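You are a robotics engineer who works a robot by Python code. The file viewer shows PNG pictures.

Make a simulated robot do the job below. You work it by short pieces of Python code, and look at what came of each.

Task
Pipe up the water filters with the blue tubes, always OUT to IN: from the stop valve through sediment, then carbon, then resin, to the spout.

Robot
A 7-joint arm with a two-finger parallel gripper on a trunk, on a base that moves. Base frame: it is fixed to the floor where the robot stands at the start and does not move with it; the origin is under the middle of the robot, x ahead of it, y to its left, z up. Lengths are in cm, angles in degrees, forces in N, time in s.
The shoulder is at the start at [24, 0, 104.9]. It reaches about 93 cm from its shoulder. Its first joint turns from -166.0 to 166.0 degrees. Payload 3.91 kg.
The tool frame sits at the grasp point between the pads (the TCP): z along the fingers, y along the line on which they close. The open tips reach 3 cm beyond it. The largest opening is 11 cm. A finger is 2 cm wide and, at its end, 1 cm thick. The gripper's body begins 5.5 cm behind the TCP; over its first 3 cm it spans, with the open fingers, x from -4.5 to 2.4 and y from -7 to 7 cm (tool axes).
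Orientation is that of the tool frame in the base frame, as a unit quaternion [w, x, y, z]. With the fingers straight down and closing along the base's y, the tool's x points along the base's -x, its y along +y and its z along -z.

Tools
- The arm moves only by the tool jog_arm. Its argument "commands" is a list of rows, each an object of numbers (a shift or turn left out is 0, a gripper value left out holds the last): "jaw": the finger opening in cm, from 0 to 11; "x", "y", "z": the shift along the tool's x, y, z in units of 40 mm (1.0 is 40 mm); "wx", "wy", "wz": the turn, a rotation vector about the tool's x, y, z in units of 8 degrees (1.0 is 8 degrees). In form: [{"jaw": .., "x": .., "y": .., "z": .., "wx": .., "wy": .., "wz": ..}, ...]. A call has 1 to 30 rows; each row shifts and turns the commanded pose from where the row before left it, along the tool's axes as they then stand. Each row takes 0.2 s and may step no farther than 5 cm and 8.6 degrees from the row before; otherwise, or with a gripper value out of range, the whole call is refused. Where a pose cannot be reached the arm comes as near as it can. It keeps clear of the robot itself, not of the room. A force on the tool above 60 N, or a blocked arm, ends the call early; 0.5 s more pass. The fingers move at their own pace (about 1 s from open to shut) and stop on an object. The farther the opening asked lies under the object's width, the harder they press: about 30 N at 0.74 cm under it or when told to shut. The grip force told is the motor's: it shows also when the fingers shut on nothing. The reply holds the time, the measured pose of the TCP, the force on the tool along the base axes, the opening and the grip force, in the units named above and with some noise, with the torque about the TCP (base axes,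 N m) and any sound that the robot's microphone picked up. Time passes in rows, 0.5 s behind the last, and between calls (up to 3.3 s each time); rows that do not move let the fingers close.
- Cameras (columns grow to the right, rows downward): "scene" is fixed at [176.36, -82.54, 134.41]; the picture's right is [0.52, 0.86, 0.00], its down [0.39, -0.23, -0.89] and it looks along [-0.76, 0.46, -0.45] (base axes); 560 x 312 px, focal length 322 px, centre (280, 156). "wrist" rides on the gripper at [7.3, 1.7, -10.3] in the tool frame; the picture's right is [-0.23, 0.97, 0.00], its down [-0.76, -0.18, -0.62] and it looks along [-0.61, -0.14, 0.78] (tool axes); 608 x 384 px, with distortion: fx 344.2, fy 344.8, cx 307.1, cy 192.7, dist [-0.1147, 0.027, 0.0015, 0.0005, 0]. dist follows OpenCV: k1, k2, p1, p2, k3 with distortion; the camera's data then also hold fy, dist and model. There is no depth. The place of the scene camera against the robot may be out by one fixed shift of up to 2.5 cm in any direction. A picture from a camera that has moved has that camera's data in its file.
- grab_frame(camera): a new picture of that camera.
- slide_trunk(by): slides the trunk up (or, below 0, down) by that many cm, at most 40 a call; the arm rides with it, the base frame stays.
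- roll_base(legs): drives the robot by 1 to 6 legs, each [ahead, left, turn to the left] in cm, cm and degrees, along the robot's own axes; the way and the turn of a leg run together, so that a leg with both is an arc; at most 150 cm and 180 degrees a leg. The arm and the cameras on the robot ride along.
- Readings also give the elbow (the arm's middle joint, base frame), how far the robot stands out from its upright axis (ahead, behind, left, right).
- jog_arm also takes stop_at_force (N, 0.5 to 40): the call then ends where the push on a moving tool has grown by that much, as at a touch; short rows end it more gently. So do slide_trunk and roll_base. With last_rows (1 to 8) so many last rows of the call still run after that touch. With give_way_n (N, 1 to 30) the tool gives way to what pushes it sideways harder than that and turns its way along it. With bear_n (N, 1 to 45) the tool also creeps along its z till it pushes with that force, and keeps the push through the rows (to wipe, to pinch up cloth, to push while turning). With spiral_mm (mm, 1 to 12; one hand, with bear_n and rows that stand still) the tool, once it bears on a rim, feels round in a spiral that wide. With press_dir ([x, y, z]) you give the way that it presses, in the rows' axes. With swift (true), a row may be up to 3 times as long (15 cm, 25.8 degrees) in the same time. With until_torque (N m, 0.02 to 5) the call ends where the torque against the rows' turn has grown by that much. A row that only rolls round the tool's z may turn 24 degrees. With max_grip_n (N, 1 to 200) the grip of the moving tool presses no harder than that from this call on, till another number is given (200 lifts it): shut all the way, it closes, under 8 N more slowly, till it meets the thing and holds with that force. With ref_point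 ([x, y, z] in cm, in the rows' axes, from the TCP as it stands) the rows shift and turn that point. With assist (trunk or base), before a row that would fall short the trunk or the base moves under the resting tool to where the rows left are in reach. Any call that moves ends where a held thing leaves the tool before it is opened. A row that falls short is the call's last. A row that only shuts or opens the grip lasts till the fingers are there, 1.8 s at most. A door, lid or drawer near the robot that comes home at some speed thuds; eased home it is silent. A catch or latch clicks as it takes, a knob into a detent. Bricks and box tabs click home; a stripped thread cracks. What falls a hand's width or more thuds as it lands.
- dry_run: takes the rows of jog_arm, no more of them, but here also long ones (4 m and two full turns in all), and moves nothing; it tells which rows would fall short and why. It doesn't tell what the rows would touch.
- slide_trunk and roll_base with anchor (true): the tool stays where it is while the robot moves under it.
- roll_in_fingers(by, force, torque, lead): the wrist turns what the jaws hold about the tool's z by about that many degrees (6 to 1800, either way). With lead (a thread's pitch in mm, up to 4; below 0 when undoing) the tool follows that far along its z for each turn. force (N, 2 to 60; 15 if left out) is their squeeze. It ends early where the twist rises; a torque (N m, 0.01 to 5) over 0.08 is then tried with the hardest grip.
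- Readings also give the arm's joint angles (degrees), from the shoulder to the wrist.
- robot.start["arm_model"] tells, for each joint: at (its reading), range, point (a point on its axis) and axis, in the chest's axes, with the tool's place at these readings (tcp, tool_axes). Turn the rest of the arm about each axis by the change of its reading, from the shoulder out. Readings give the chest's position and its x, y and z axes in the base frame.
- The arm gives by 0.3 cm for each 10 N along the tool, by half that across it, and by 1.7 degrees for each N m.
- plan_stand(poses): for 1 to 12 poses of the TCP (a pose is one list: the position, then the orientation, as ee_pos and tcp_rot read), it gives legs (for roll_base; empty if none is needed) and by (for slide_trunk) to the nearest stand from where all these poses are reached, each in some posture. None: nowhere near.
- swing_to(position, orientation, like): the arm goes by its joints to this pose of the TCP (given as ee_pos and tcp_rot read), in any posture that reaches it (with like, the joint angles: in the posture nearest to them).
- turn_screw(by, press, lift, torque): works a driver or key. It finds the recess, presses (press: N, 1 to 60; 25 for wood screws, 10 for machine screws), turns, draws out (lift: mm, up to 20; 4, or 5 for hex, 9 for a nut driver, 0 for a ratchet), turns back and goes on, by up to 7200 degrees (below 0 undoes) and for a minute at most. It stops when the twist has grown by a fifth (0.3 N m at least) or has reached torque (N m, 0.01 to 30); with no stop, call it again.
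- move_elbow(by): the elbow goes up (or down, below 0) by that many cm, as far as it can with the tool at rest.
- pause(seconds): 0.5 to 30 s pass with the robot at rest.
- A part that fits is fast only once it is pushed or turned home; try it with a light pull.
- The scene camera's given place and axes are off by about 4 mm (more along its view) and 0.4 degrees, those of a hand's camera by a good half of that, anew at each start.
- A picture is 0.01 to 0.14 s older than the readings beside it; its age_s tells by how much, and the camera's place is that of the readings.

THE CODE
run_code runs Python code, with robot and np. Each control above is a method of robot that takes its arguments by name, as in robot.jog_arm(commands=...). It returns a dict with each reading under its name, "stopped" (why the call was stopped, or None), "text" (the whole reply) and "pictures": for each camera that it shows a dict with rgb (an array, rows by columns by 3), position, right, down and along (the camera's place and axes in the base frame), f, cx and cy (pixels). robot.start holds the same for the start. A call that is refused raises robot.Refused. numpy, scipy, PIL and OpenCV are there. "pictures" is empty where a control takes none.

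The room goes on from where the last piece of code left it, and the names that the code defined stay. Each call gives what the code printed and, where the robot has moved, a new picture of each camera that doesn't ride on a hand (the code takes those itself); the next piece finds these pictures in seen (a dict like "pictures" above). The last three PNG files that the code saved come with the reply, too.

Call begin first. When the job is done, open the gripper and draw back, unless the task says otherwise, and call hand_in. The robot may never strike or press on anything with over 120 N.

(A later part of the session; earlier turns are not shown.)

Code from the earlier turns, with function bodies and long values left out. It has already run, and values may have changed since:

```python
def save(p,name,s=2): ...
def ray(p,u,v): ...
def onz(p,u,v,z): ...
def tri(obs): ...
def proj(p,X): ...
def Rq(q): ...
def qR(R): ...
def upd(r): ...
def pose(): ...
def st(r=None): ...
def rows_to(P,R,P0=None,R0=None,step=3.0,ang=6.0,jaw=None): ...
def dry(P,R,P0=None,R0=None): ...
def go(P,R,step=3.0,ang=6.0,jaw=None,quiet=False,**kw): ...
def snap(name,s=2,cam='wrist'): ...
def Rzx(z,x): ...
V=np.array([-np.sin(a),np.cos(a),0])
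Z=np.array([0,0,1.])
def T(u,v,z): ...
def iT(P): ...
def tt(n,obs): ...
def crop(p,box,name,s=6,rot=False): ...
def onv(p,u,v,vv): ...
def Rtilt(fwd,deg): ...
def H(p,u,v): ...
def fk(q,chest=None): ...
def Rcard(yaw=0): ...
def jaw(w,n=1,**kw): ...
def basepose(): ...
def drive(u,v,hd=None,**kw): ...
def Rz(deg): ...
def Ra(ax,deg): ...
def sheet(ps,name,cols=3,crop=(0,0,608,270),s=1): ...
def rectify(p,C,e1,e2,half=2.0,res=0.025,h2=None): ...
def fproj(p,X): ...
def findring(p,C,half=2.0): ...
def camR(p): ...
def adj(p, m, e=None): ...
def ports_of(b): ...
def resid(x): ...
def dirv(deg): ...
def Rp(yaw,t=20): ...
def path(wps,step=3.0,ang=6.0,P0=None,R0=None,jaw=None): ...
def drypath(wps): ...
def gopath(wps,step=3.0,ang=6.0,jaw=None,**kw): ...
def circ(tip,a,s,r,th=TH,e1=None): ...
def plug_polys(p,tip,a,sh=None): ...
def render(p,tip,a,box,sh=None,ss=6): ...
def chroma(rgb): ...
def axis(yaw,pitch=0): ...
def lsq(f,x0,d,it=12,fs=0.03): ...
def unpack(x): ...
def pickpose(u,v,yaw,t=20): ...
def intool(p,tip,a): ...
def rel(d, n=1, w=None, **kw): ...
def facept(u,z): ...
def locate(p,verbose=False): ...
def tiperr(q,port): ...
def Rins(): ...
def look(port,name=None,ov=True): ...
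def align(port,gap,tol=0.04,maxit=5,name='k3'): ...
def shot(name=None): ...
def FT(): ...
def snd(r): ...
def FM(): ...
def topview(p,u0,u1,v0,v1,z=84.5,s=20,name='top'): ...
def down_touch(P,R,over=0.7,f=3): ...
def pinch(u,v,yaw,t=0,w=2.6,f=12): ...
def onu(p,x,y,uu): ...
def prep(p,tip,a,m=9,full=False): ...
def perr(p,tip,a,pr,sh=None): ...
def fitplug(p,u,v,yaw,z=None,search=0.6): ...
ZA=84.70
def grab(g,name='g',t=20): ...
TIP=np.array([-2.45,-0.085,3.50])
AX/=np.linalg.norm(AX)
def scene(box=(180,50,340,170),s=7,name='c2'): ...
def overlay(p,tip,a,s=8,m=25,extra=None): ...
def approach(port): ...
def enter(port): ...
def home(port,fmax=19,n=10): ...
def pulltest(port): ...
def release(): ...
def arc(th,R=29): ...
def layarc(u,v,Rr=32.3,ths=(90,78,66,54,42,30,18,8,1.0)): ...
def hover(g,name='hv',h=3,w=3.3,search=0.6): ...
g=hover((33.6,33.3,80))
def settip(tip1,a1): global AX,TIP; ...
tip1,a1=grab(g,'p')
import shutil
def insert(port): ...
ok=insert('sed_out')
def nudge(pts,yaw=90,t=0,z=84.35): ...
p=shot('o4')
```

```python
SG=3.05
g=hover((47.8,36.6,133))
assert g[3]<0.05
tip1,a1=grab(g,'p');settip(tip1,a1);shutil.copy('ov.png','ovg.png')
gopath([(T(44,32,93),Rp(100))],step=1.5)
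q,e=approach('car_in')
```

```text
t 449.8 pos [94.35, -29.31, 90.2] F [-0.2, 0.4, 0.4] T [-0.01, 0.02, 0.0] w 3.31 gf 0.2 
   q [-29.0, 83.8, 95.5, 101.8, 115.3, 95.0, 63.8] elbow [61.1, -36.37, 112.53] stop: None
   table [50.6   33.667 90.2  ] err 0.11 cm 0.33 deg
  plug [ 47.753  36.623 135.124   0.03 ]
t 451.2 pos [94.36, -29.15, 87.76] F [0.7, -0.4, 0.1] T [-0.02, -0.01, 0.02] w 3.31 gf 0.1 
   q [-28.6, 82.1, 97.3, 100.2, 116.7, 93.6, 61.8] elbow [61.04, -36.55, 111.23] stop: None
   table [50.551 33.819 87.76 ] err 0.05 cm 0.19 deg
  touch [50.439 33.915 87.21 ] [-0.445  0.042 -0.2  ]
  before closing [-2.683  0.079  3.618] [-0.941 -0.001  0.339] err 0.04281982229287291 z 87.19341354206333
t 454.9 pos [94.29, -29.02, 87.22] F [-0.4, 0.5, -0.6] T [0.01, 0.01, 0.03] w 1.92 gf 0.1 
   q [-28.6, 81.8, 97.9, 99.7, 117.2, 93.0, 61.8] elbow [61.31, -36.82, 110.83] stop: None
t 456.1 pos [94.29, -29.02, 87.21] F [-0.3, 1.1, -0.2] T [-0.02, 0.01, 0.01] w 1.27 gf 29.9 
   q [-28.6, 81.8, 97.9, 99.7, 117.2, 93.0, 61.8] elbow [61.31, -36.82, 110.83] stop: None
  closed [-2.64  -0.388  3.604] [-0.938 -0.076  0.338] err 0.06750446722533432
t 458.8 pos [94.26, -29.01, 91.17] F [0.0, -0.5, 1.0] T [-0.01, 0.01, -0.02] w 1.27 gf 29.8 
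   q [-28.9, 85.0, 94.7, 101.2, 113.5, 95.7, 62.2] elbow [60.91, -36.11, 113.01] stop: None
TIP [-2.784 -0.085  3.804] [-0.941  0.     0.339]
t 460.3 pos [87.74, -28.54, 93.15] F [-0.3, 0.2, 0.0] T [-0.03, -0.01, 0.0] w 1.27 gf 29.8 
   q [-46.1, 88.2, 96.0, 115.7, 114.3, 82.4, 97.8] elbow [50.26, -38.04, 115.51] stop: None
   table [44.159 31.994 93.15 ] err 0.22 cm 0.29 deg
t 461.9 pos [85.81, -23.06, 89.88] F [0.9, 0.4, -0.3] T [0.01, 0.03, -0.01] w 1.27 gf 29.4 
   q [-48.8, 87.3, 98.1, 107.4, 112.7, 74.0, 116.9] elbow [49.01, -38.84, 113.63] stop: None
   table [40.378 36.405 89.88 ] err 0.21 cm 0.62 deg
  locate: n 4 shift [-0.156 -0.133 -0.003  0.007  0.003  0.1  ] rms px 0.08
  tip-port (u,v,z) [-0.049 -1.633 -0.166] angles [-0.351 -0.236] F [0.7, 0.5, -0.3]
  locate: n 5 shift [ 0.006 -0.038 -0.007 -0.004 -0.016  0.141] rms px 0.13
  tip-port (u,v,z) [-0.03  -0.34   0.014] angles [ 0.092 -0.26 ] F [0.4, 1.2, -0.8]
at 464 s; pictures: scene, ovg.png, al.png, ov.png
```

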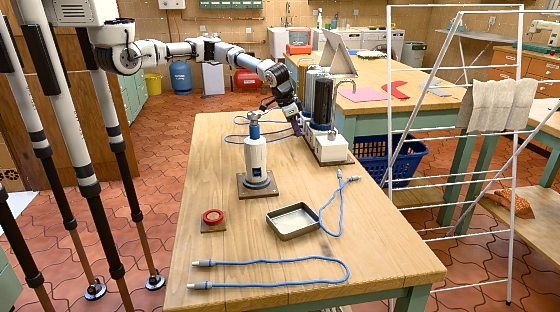

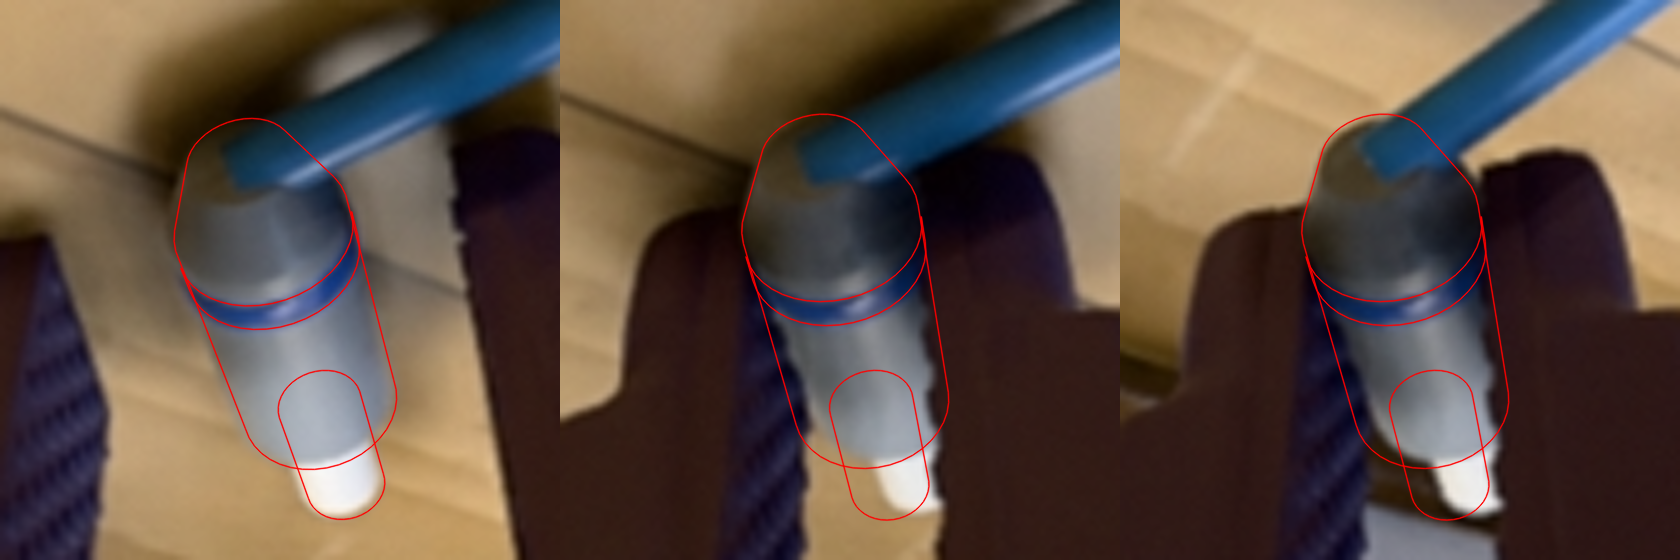

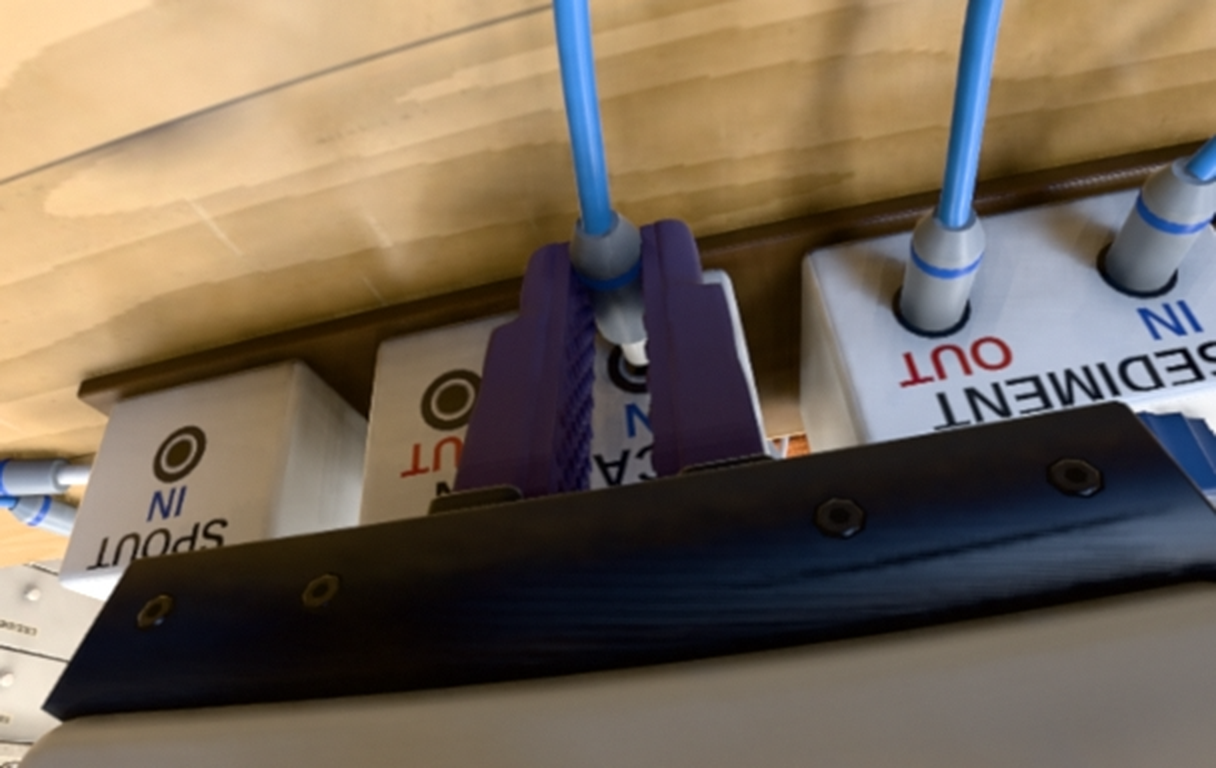

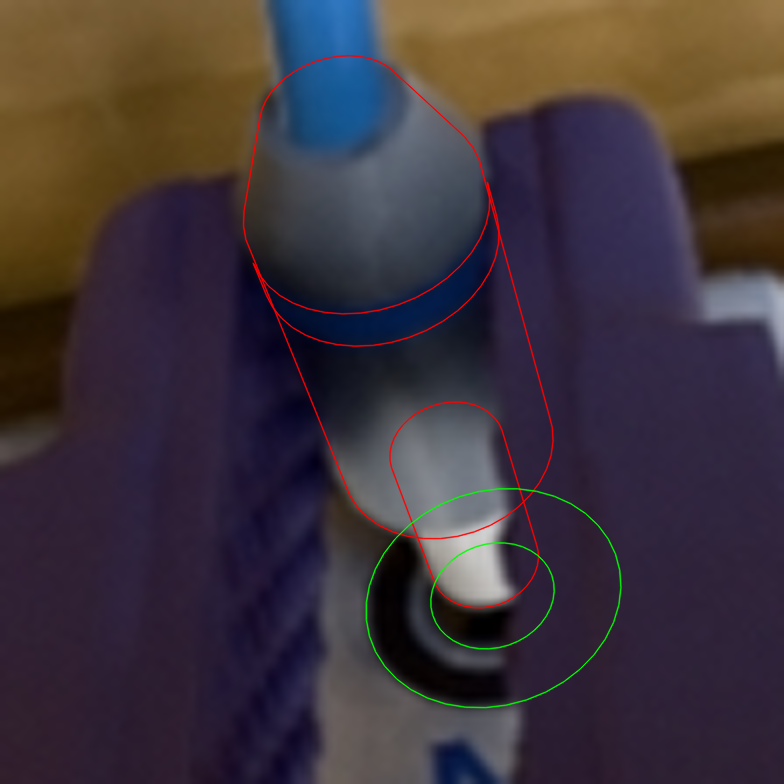

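```python
ok=insert('car_in')
if ok:
    release();gopath([(T(34,17,116),Rp(90,-10))],jaw=11);p=shot('o5');topview(p,0,65,3,45,84.5,20)
```

```text
stop: False [-0.692 -4.023 -1.3  ]
  locate: n 8 shift [-0.016  0.083 -0.039  0.046  0.024  0.041] rms px 0.07
  tip-port (u,v,z) [ 0.013  0.591 -0.018] angles [ 0.138 -0.254] F [-3.2, -3.7, -0.7]
0 [-1.809 -2.525  0.9  ] [ 0.016  0.882 -0.015] [] None
1 [-1.803 -7.242 -0.1  ] [ 0.014  0.99  -0.018] [] None
2 [-1.013 -9.832 -1.2  ] [ 0.013  1.111 -0.019] [] None
3 [-0.121 -7.984 -0.2  ] [ 0.013  1.433 -0.018] ['heard: snap'] None
4 [ -0.227 -11.029  -0.2  ] [ 0.012  1.569 -0.021] [] None
5 [ -2.767 -19.414   0.8  ] [ 0.011  1.571 -0.028] [] None
snap heard
  unloaded [ 0.55   1.071 -0.3  ]
  pull [0.559 5.472 0.3  ] [ 0.008  1.568 -0.011]
  relaxed [0.179 2.858 0.1  ]
  locate: n 8 shift [ 0.014  0.053 -0.076  0.039  0.011  0.026] rms px 0.06
  tip-port (u,v,z) [ 0.007  1.567 -0.013] angles [0.219 0.27 ] F [0.7, 2.7, 0.3]
HELD
t 481.9 pos [86.84, -20.06, 90.07] F [-0.2, 0.4, 0.0] T [0.0, 0.0, -0.03] w 2.77 gf 0.0 
   q [-46.0, 86.0, 97.1, 100.7, 112.2, 73.2, 121.5] elbow [50.47, -38.01, 113.76] stop: None
t 484.5 pos [84.31, -26.71, 104.06] F [-0.7, -0.1, -1.3] T [0.0, 0.0, 0.04] w 2.77 gf 0.1 
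   q [-53.2, 97.3, 83.5, 115.5, 98.4, 83.8, 116.6] elbow [46.38, -40.2, 121.28] stop: None
   table [ 40.299  32.46  104.06 ] err 0.12 cm 0.23 deg
t 486.5 pos [72.92, -38.63, 116.02] F [0.3, 0.6, -0.5] T [-0.04, 0.0, 0.03] w 10.99 gf 0.1 
   q [-66.2, 107.3, 68.2, 116.8, 55.7, 106.1, 121.5] elbow [40.56, -45.86, 128.21] stop: None
   table [ 33.99   17.228 116.02 ] err 0.23 cm 0.26 deg
at 487 s; pictures: scene, ov.png, o5.png, top.png
```

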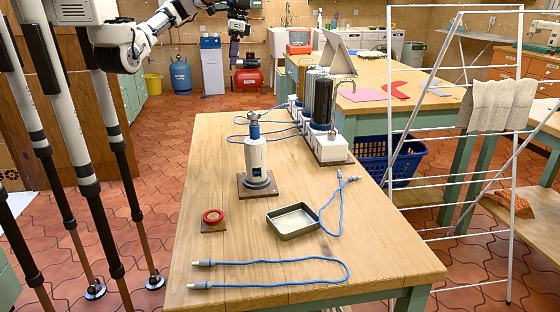

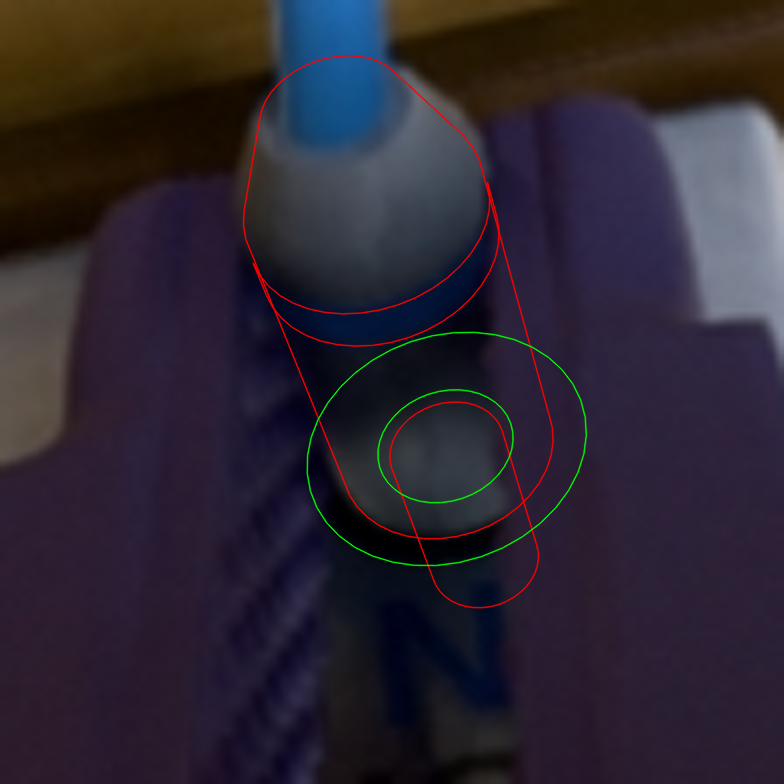

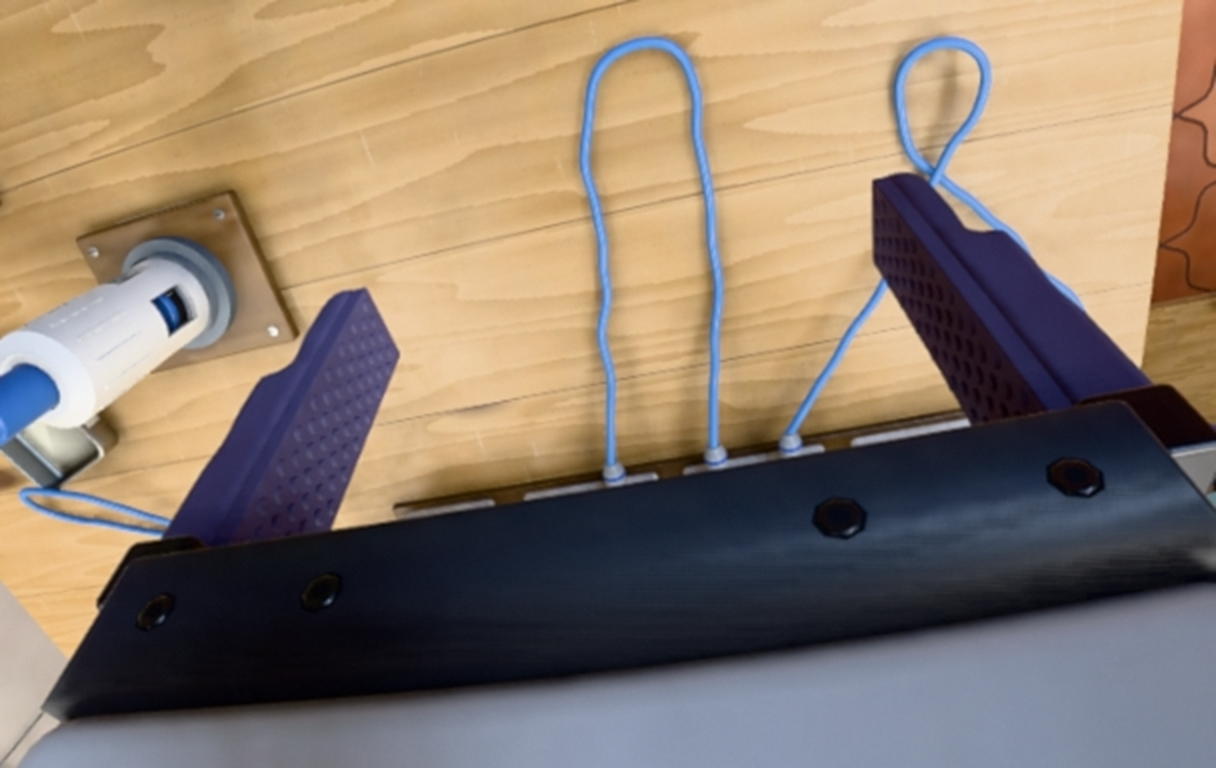

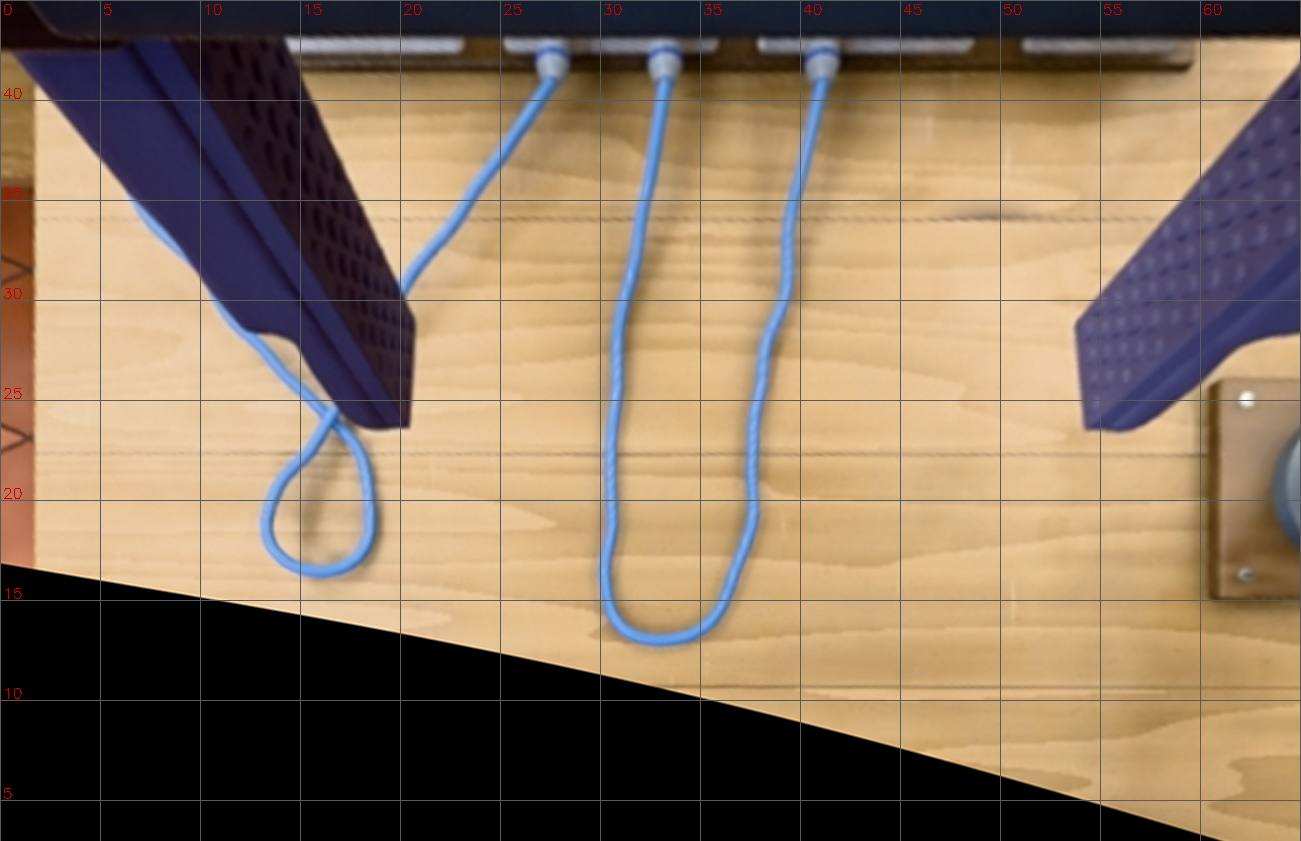

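```python
gopath([(T(36,22,122),Rp(90,0))])
drive(96,-41,90)
gopath([(T(88,24,112),Rp(90,0))]);p=shot('q1');topview(p,60,108,20,58,84.3,25)
S=scene((250,140,430,290),6)
```

```text
t 488.1 pos [76.49, -35.04, 122.1] F [-0.1, 0.4, -0.4] T [-0.04, 0.03, 0.02] w 10.99 gf 0.0 
   q [-61.2, 111.7, 63.6, 108.3, 59.8, 105.8, 123.3] elbow [43.57, -44.92, 130.67] stop: None
   table [ 36.021  21.866 122.1  ] err 0.17 cm 0.30 deg
base [ 96.4 -41.3  89.5] tcp [ 96.171  22.586 121.96 ] stands out [68.9, 34.0, 34.2, 34.0]
t 494.5 pos [125.67, -51.97, 111.9] F [0.2, 0.5, -0.4] T [0.02, 0.01, 0.0] w 10.99 gf 0.0 
   q [-71.7, 104.2, 73.9, 114.1, 70.2, 97.9, 134.1] elbow [94.17, -68.87, 126.01] stop: None
   table [ 87.995  23.866 111.9  ] err 0.17 cm 0.41 deg
at 495 s; pictures: scene, q1.png, top.png, c2.png
```

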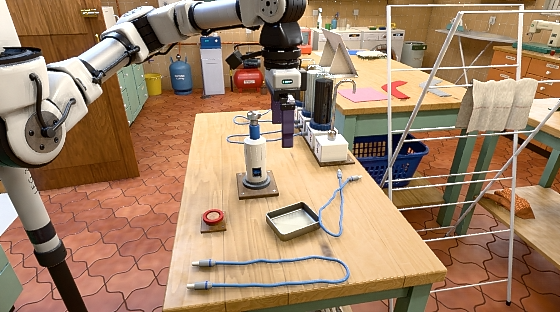

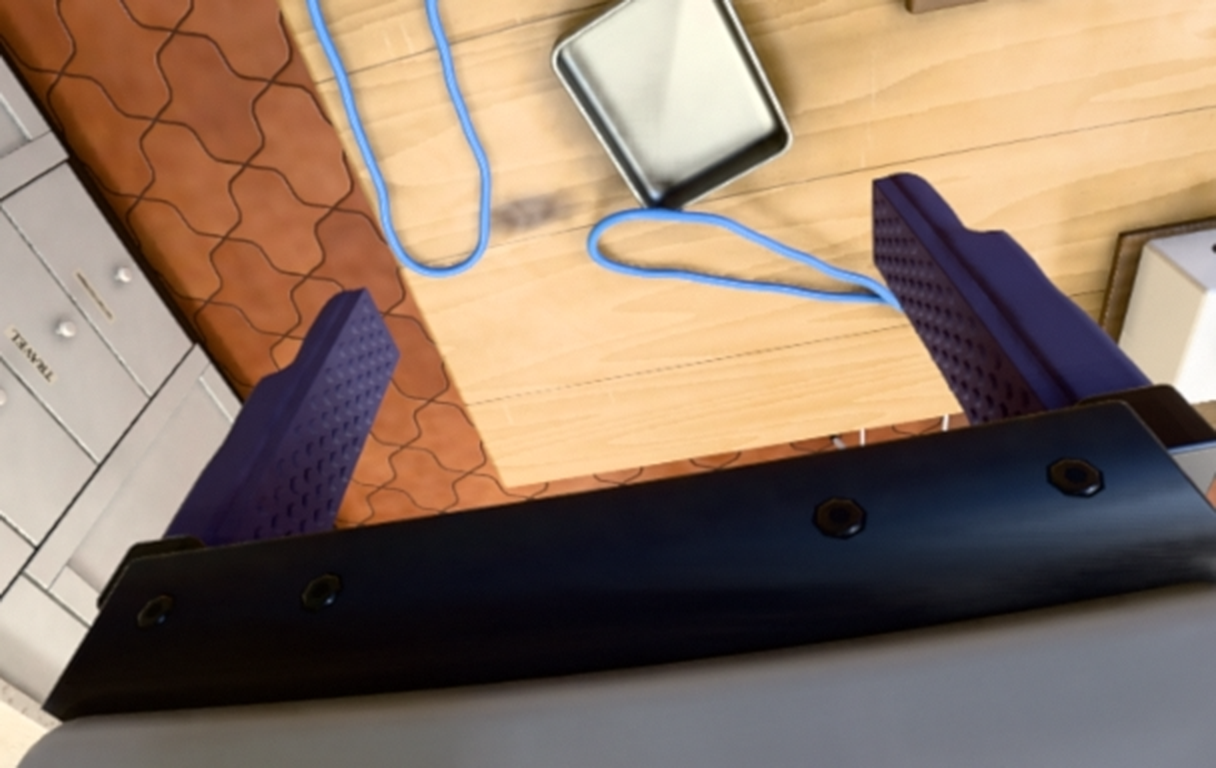

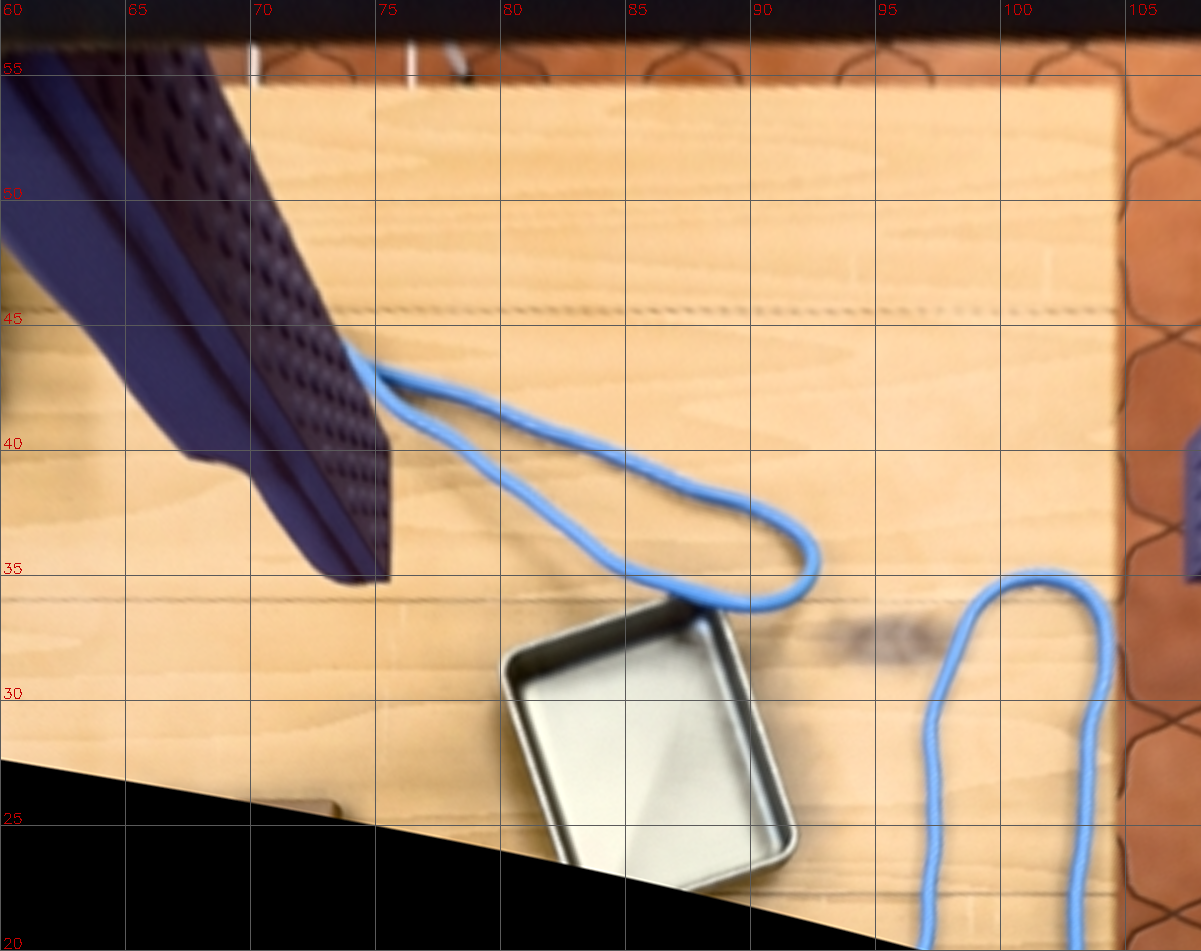

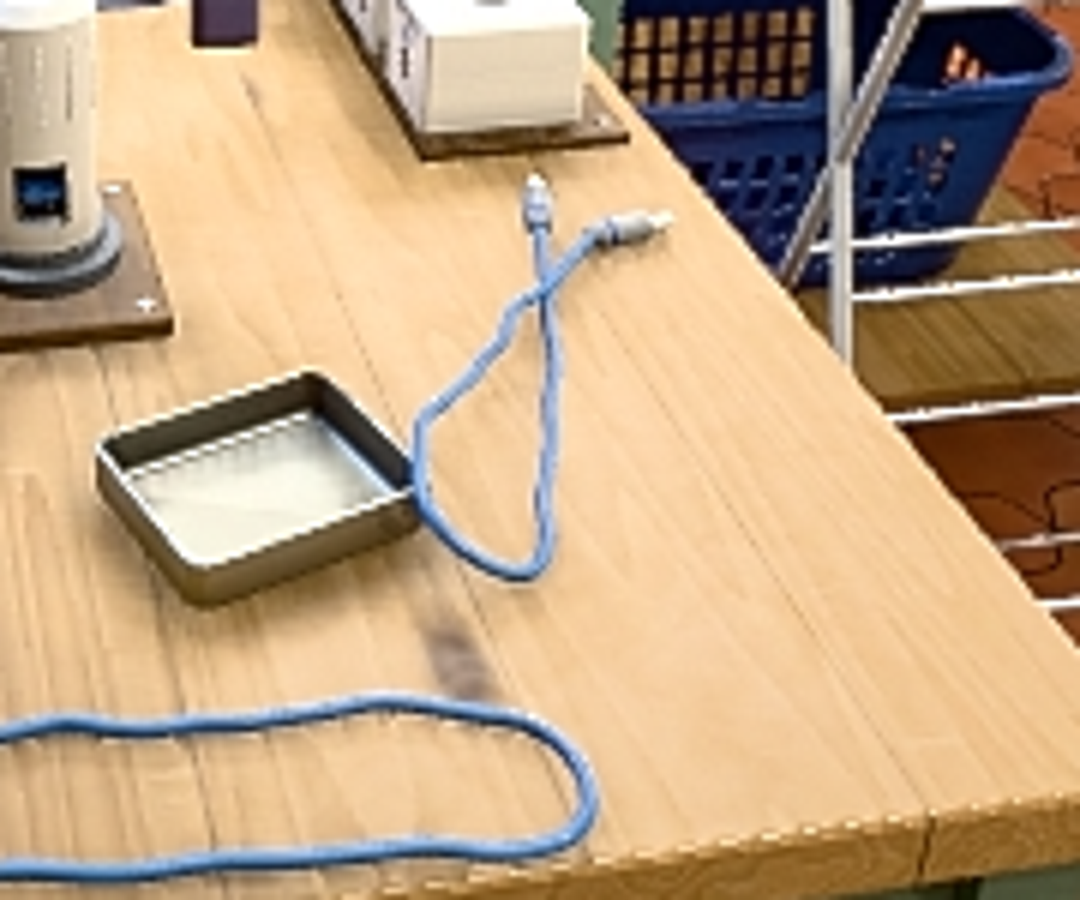

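```python
gopath([(T(93,33,95),Rp(75,0))],jaw=3);pa=shot('q2')
gopath([(T(94,35,95),Rp(160,0))],ang=8,jaw=6);pb=shot('q3')
```

```text
t 496.9 pos [133.72, -45.18, 95.12] F [0.4, -0.2, 0.6] T [-0.01, 0.01, 0.0] w 3.03 gf 0.1 
   q [-55.1, 92.4, 92.8, 102.2, 88.1, 87.1, 148.0] elbow [101.68, -61.72, 117.76] stop: None
   table [93.044 33.108 95.12 ] err 0.17 cm 0.37 deg
t 499.9 pos [135.25, -43.86, 94.76] F [0.4, -0.6, 0.2] T [0.01, 0.0, 0.01] w 6.01 gf 0.2 
   q [-52.0, 93.5, 94.5, 98.2, 86.9, 85.2, 63.8] elbow [103.52, -60.92, 118.29] stop: None
   table [93.993 34.892 94.76 ] err 0.26 cm 0.35 deg
at 500 s; pictures: scene, q2.png, q3.png
```

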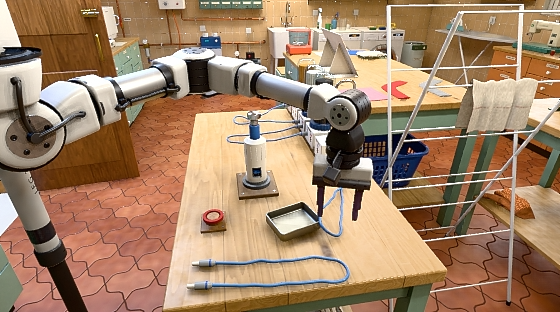

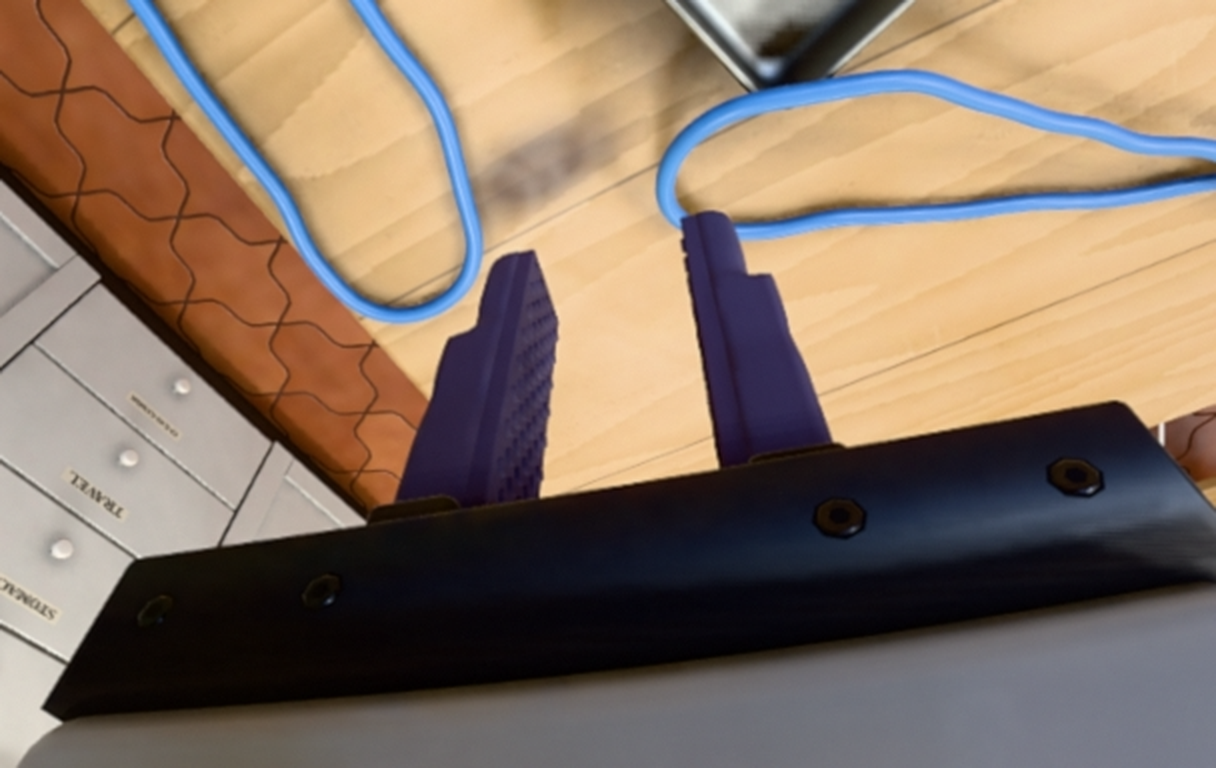

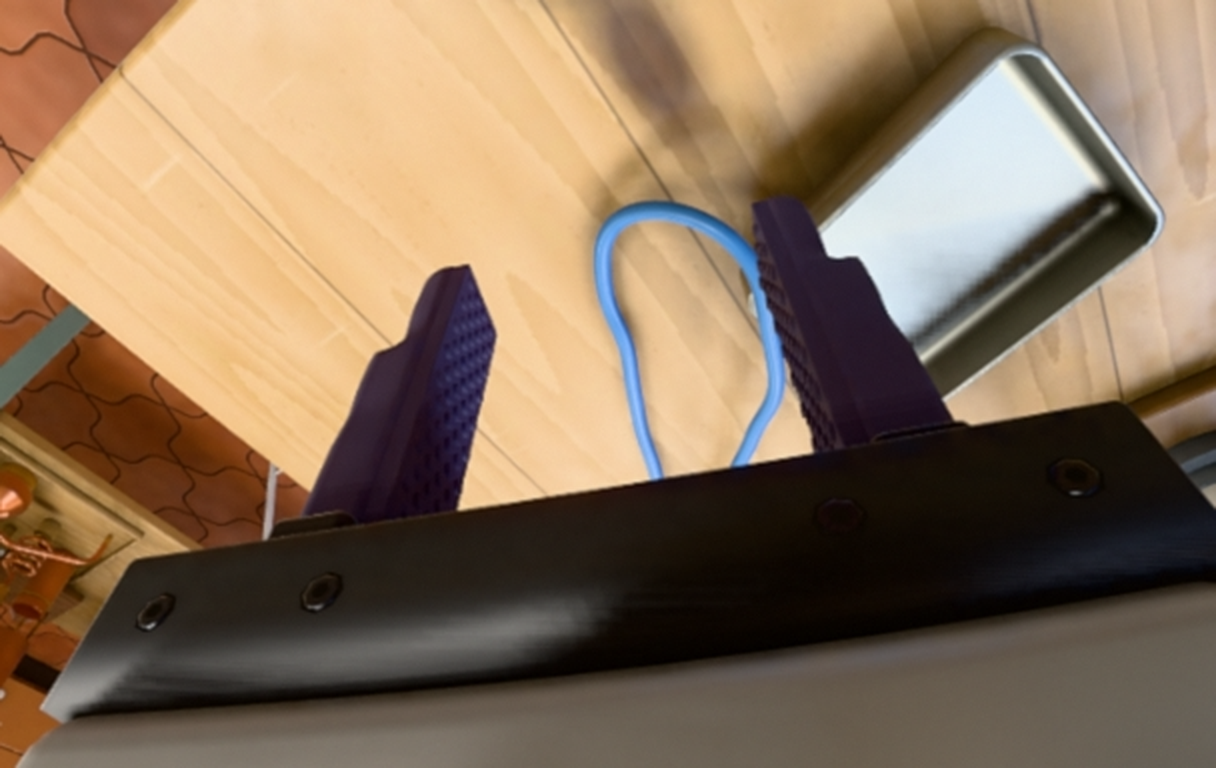

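```python
from scipy.interpolate import splprep,splev
def curve(pts,n=300):
    pts=np.array(pts,float)/2-0.25;tck,_=splprep(pts.T,s=0,k=2);return np.array(splev(np.linspace(0,1,n),tck)).T
ca=curve([(900,80),(800,96),(740,108),(695,135),(668,175),(672,210),(700,226),(750,231),(830,218)])
for uv in [(770,330),(750,262),(715,230),(680,213),(645,210),(615,225),(603,255),(608,300)]:
    res=[tri([H(pb,*uv),(pa,c[0],c[1])]) for c in ca];k=int(np.argmin([r[1][0] for r in res]));print(uv,iT(res[k][0]),res[k][1],k)
```

```text
(770, 330) [87.058 33.468 86.502] [0.0, 0.0] 52
(750, 262) [89.482 32.937 86.172] [0.0, 0.0] 113
(715, 230) [90.206 33.555 84.462] [0.0, 0.0] 129
(680, 213) [89.615 34.857 80.429] [0.0, 0.0] 116
(645, 210) [87.956 37.186 74.127] [0.0, 0.0] 91
(615, 225) [84.783 40.957 65.714] [0.0, 0.0] 58
(603, 255) [79.851 45.265 57.255] [0.0, 0.0] 19
(608, 300) [89.498 38.26  83.651] [0.0, 0.0] 265
at 500 s; pictures: none, as the robot has not moved
```

```python
print(iT(onz(pb,660/2,210/2,85.3)),iT(onz(pb,690/2,217/2,85.6)),iT(onz(pa,666/2,180/2,85.3)),iT(onz(pa,680/2,150/2,85.7)))
```

```text
[92.125 34.552 85.3  ] [91.545 33.842 85.6  ] [91.97  34.255 85.3  ] [91.162 33.463 85.7  ]
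at 500 s; pictures: none, as the robot has not moved
```

```python
R0=Rp(242,0)
gopath([(T(92,34.45,93),R0)],ang=8,jaw=2.1)
r=gopath([(T(92,34.45,87.7),R0)],step=0.5,stop_at_force=3);p=shot('q4')
jaw(0,2,max_grip_n=16)
P0,_=pose();dC=dirv(332);piv=P0-27.5*dC
gopath([(arc(8,27.5),R0),(arc(18,27.5),R0),(arc(30,27.5),R0)],step=1.0)
S=scene((250,60,430,260),5);p=shot('q5')
```

```text
t 503.0 pos [133.19, -43.57, 93.08] F [1.2, 0.6, 0.7] T [0.0, -0.01, 0.02] w 2.1 gf 0.1 
   q [-54.5, 93.2, 96.7, 99.3, 88.1, 82.7, -16.9] elbow [102.02, -61.36, 117.93] stop: None
   table [91.968 34.417 93.08 ] err 0.09 cm 0.45 deg
t 505.6 pos [133.28, -43.48, 87.73] F [-0.8, -0.2, -0.5] T [-0.02, 0.02, -0.01] w 2.1 gf 0.0 
   q [-53.4, 89.4, 101.2, 97.4, 92.0, 79.2, -16.0] elbow [102.5, -61.06, 115.24] stop: None
   table [92.019 34.534 87.73 ] err 0.09 cm 0.56 deg
t 507.9 pos [133.26, -43.49, 87.77] F [-0.8, -0.3, 0.4] T [-0.02, -0.03, 0.02] w 0.54 gf 15.6 
   q [-53.4, 89.4, 101.2, 97.5, 92.0, 79.2, -16.1] elbow [102.69, -60.97, 115.4] stop: None
t 511.3 pos [130.8, -40.67, 101.47] F [-0.5, -0.7, -0.8] T [-0.02, -0.02, 0.01] w 0.53 gf 15.4 
   q [-55.8, 97.8, 90.0, 94.0, 82.4, 89.3, -10.3] elbow [101.51, -62.4, 121.92] stop: None
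   table [ 88.691  36.257 101.47 ] err 0.08 cm 0.26 deg
at 512 s; pictures: scene, q4.png, c2.png, q5.png
```

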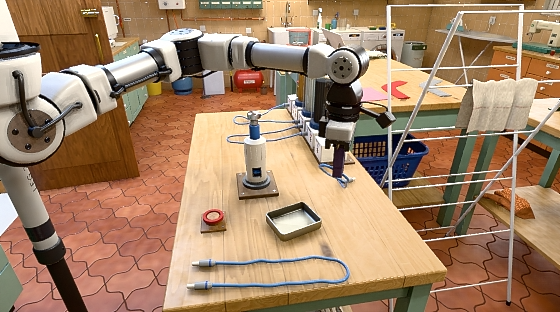

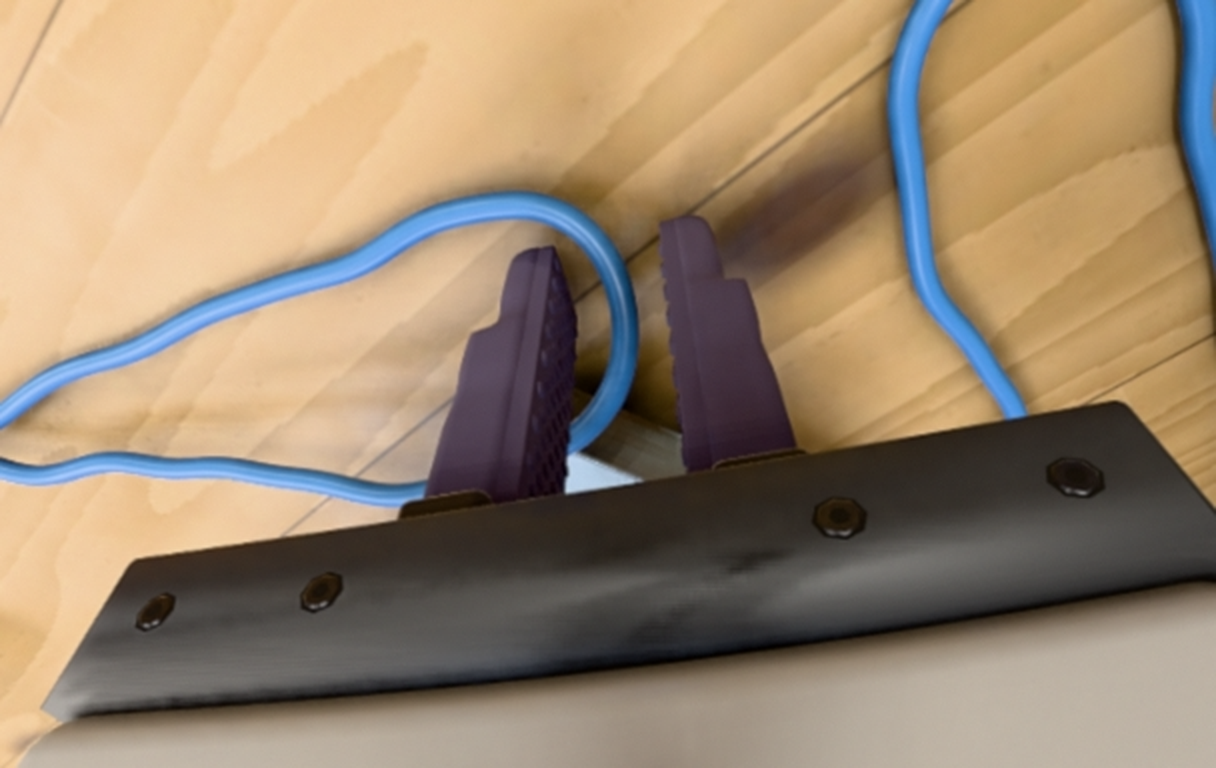

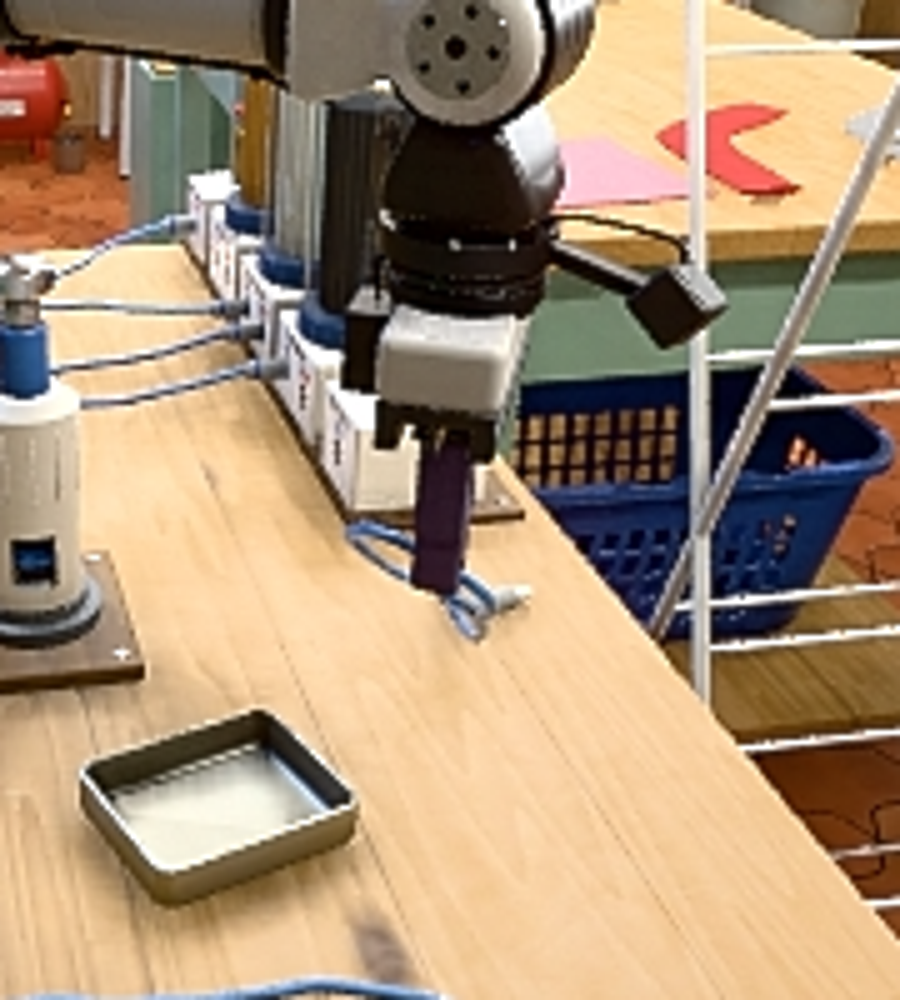

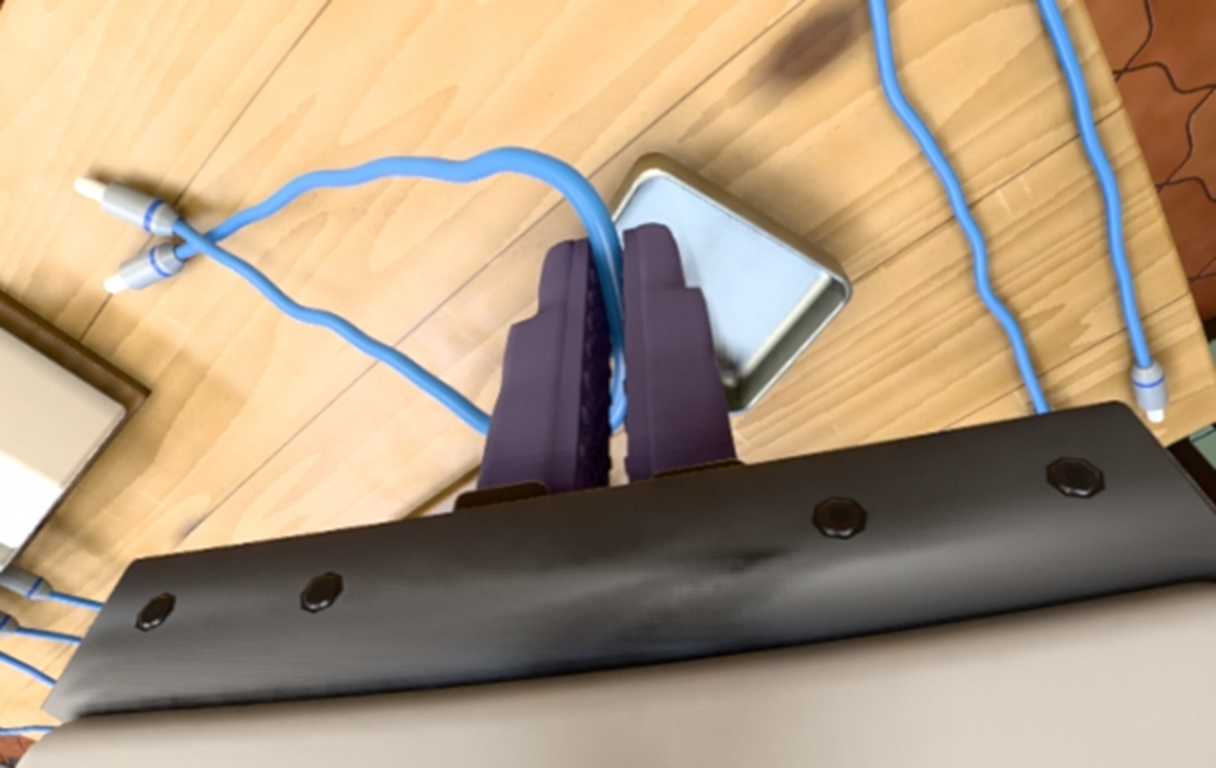

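```python
gopath([(T(84,38,110),R0),(T(78,39,118),R0),(T(77,37,124.5),R0),(T(78,33.5,125),Rp(180,0))],step=1.0,ang=4)
upd(robot.pause(seconds=1.5))
S=scene((230,0,410,230),5)
```

```text
t 521.7 pos [119.85, -39.3, 124.72] F [0.7, -0.4, -0.2] T [0.01, -0.01, 0.01] w 0.53 gf 14.7 
   q [-60.7, 111.0, 70.6, 74.7, 73.0, 113.0, 68.4] elbow [100.26, -65.67, 129.96] stop: None
   table [ 77.987  33.574 124.72 ] err 0.29 cm 0.32 deg
at 524 s; pictures: scene, c2.png
```

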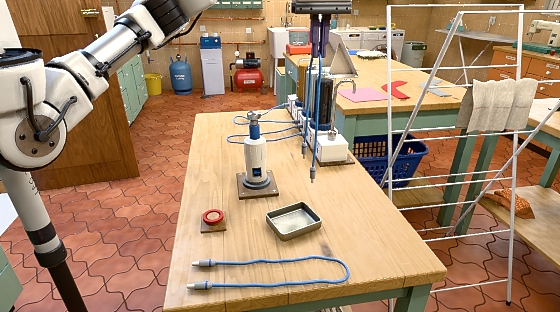

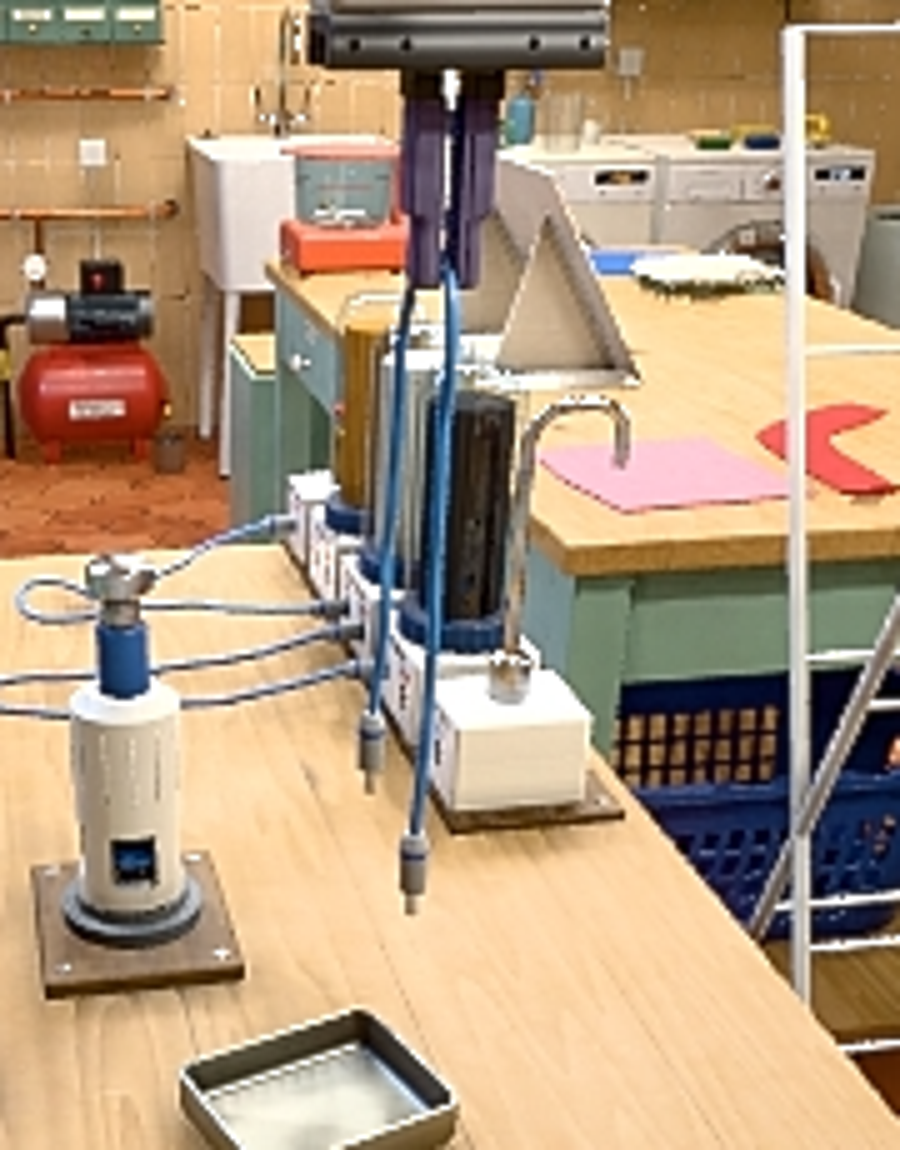

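```python
drive(69,-41)
drive(69,-44,anchor=True)
wp=layarc(50.5,37.5,Rr=31.3)
drypath(wp)
gopath(wp[:5],step=1.2);S=scene((200,30,380,200),5,'c1')
gopath(wp[5:],step=1.2)
jaw(0,3,max_grip_n=2);jaw(1.2,2,max_grip_n=200)
S=scene((190,90,370,200),6,'c2');p=shot('q6')
```

```text
base [ 68.8 -41.1  90. ] tcp [ 50.297  33.646 124.64 ] stands out [80.5, 34.0, 34.2, 34.0]
base [ 69.  -44.5  89.5] tcp [ 50.368  33.545 124.77 ] stands out [83.3, 34.0, 34.0, 34.0]
17 every row is in reach
t 535.7 pos [87.45, -47.28, 107.85] F [0.4, -0.2, 0.1] T [-0.01, 0.02, 0.01] w 0.53 gf 14.8 
   q [-90.7, 99.2, 75.0, 121.9, 74.1, 97.5, 56.5] elbow [60.3, -70.46, 122.66] stop: None
   table [ 50.665  14.417 107.85 ] err 0.28 cm 0.16 deg
t 540.3 pos [84.06, -54.75, 87.6] F [-0.5, -0.2, -0.2] T [0.02, -0.06, 0.02] w 0.54 gf 15.3 
   q [-104.3, 85.8, 103.1, 136.4, 102.3, 83.9, 56.8] elbow [57.01, -78.39, 112.63] stop: None
   table [50.206  6.227 87.6  ] err 0.30 cm 0.26 deg
t 540.9 pos [84.08, -54.77, 87.62] F [0.0, 0.0, -0.6] T [0.04, 0.02, 0.01] w 0.67 gf 3.4 
   q [-104.3, 85.7, 102.6, 136.8, 102.6, 84.6, 56.4] elbow [57.12, -78.27, 112.57] stop: None
t 542.1 pos [84.08, -54.77, 87.61] F [-0.5, 0.3, -0.2] T [-0.05, -0.01, -0.01] w 1.26 gf 0.0 
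   q [-104.3, 85.7, 102.6, 136.8, 102.6, 84.5, 56.4] elbow [57.12, -78.27, 112.57] stop: None
at 543 s; pictures: scene, c1.png, c2.png, q6.png
```

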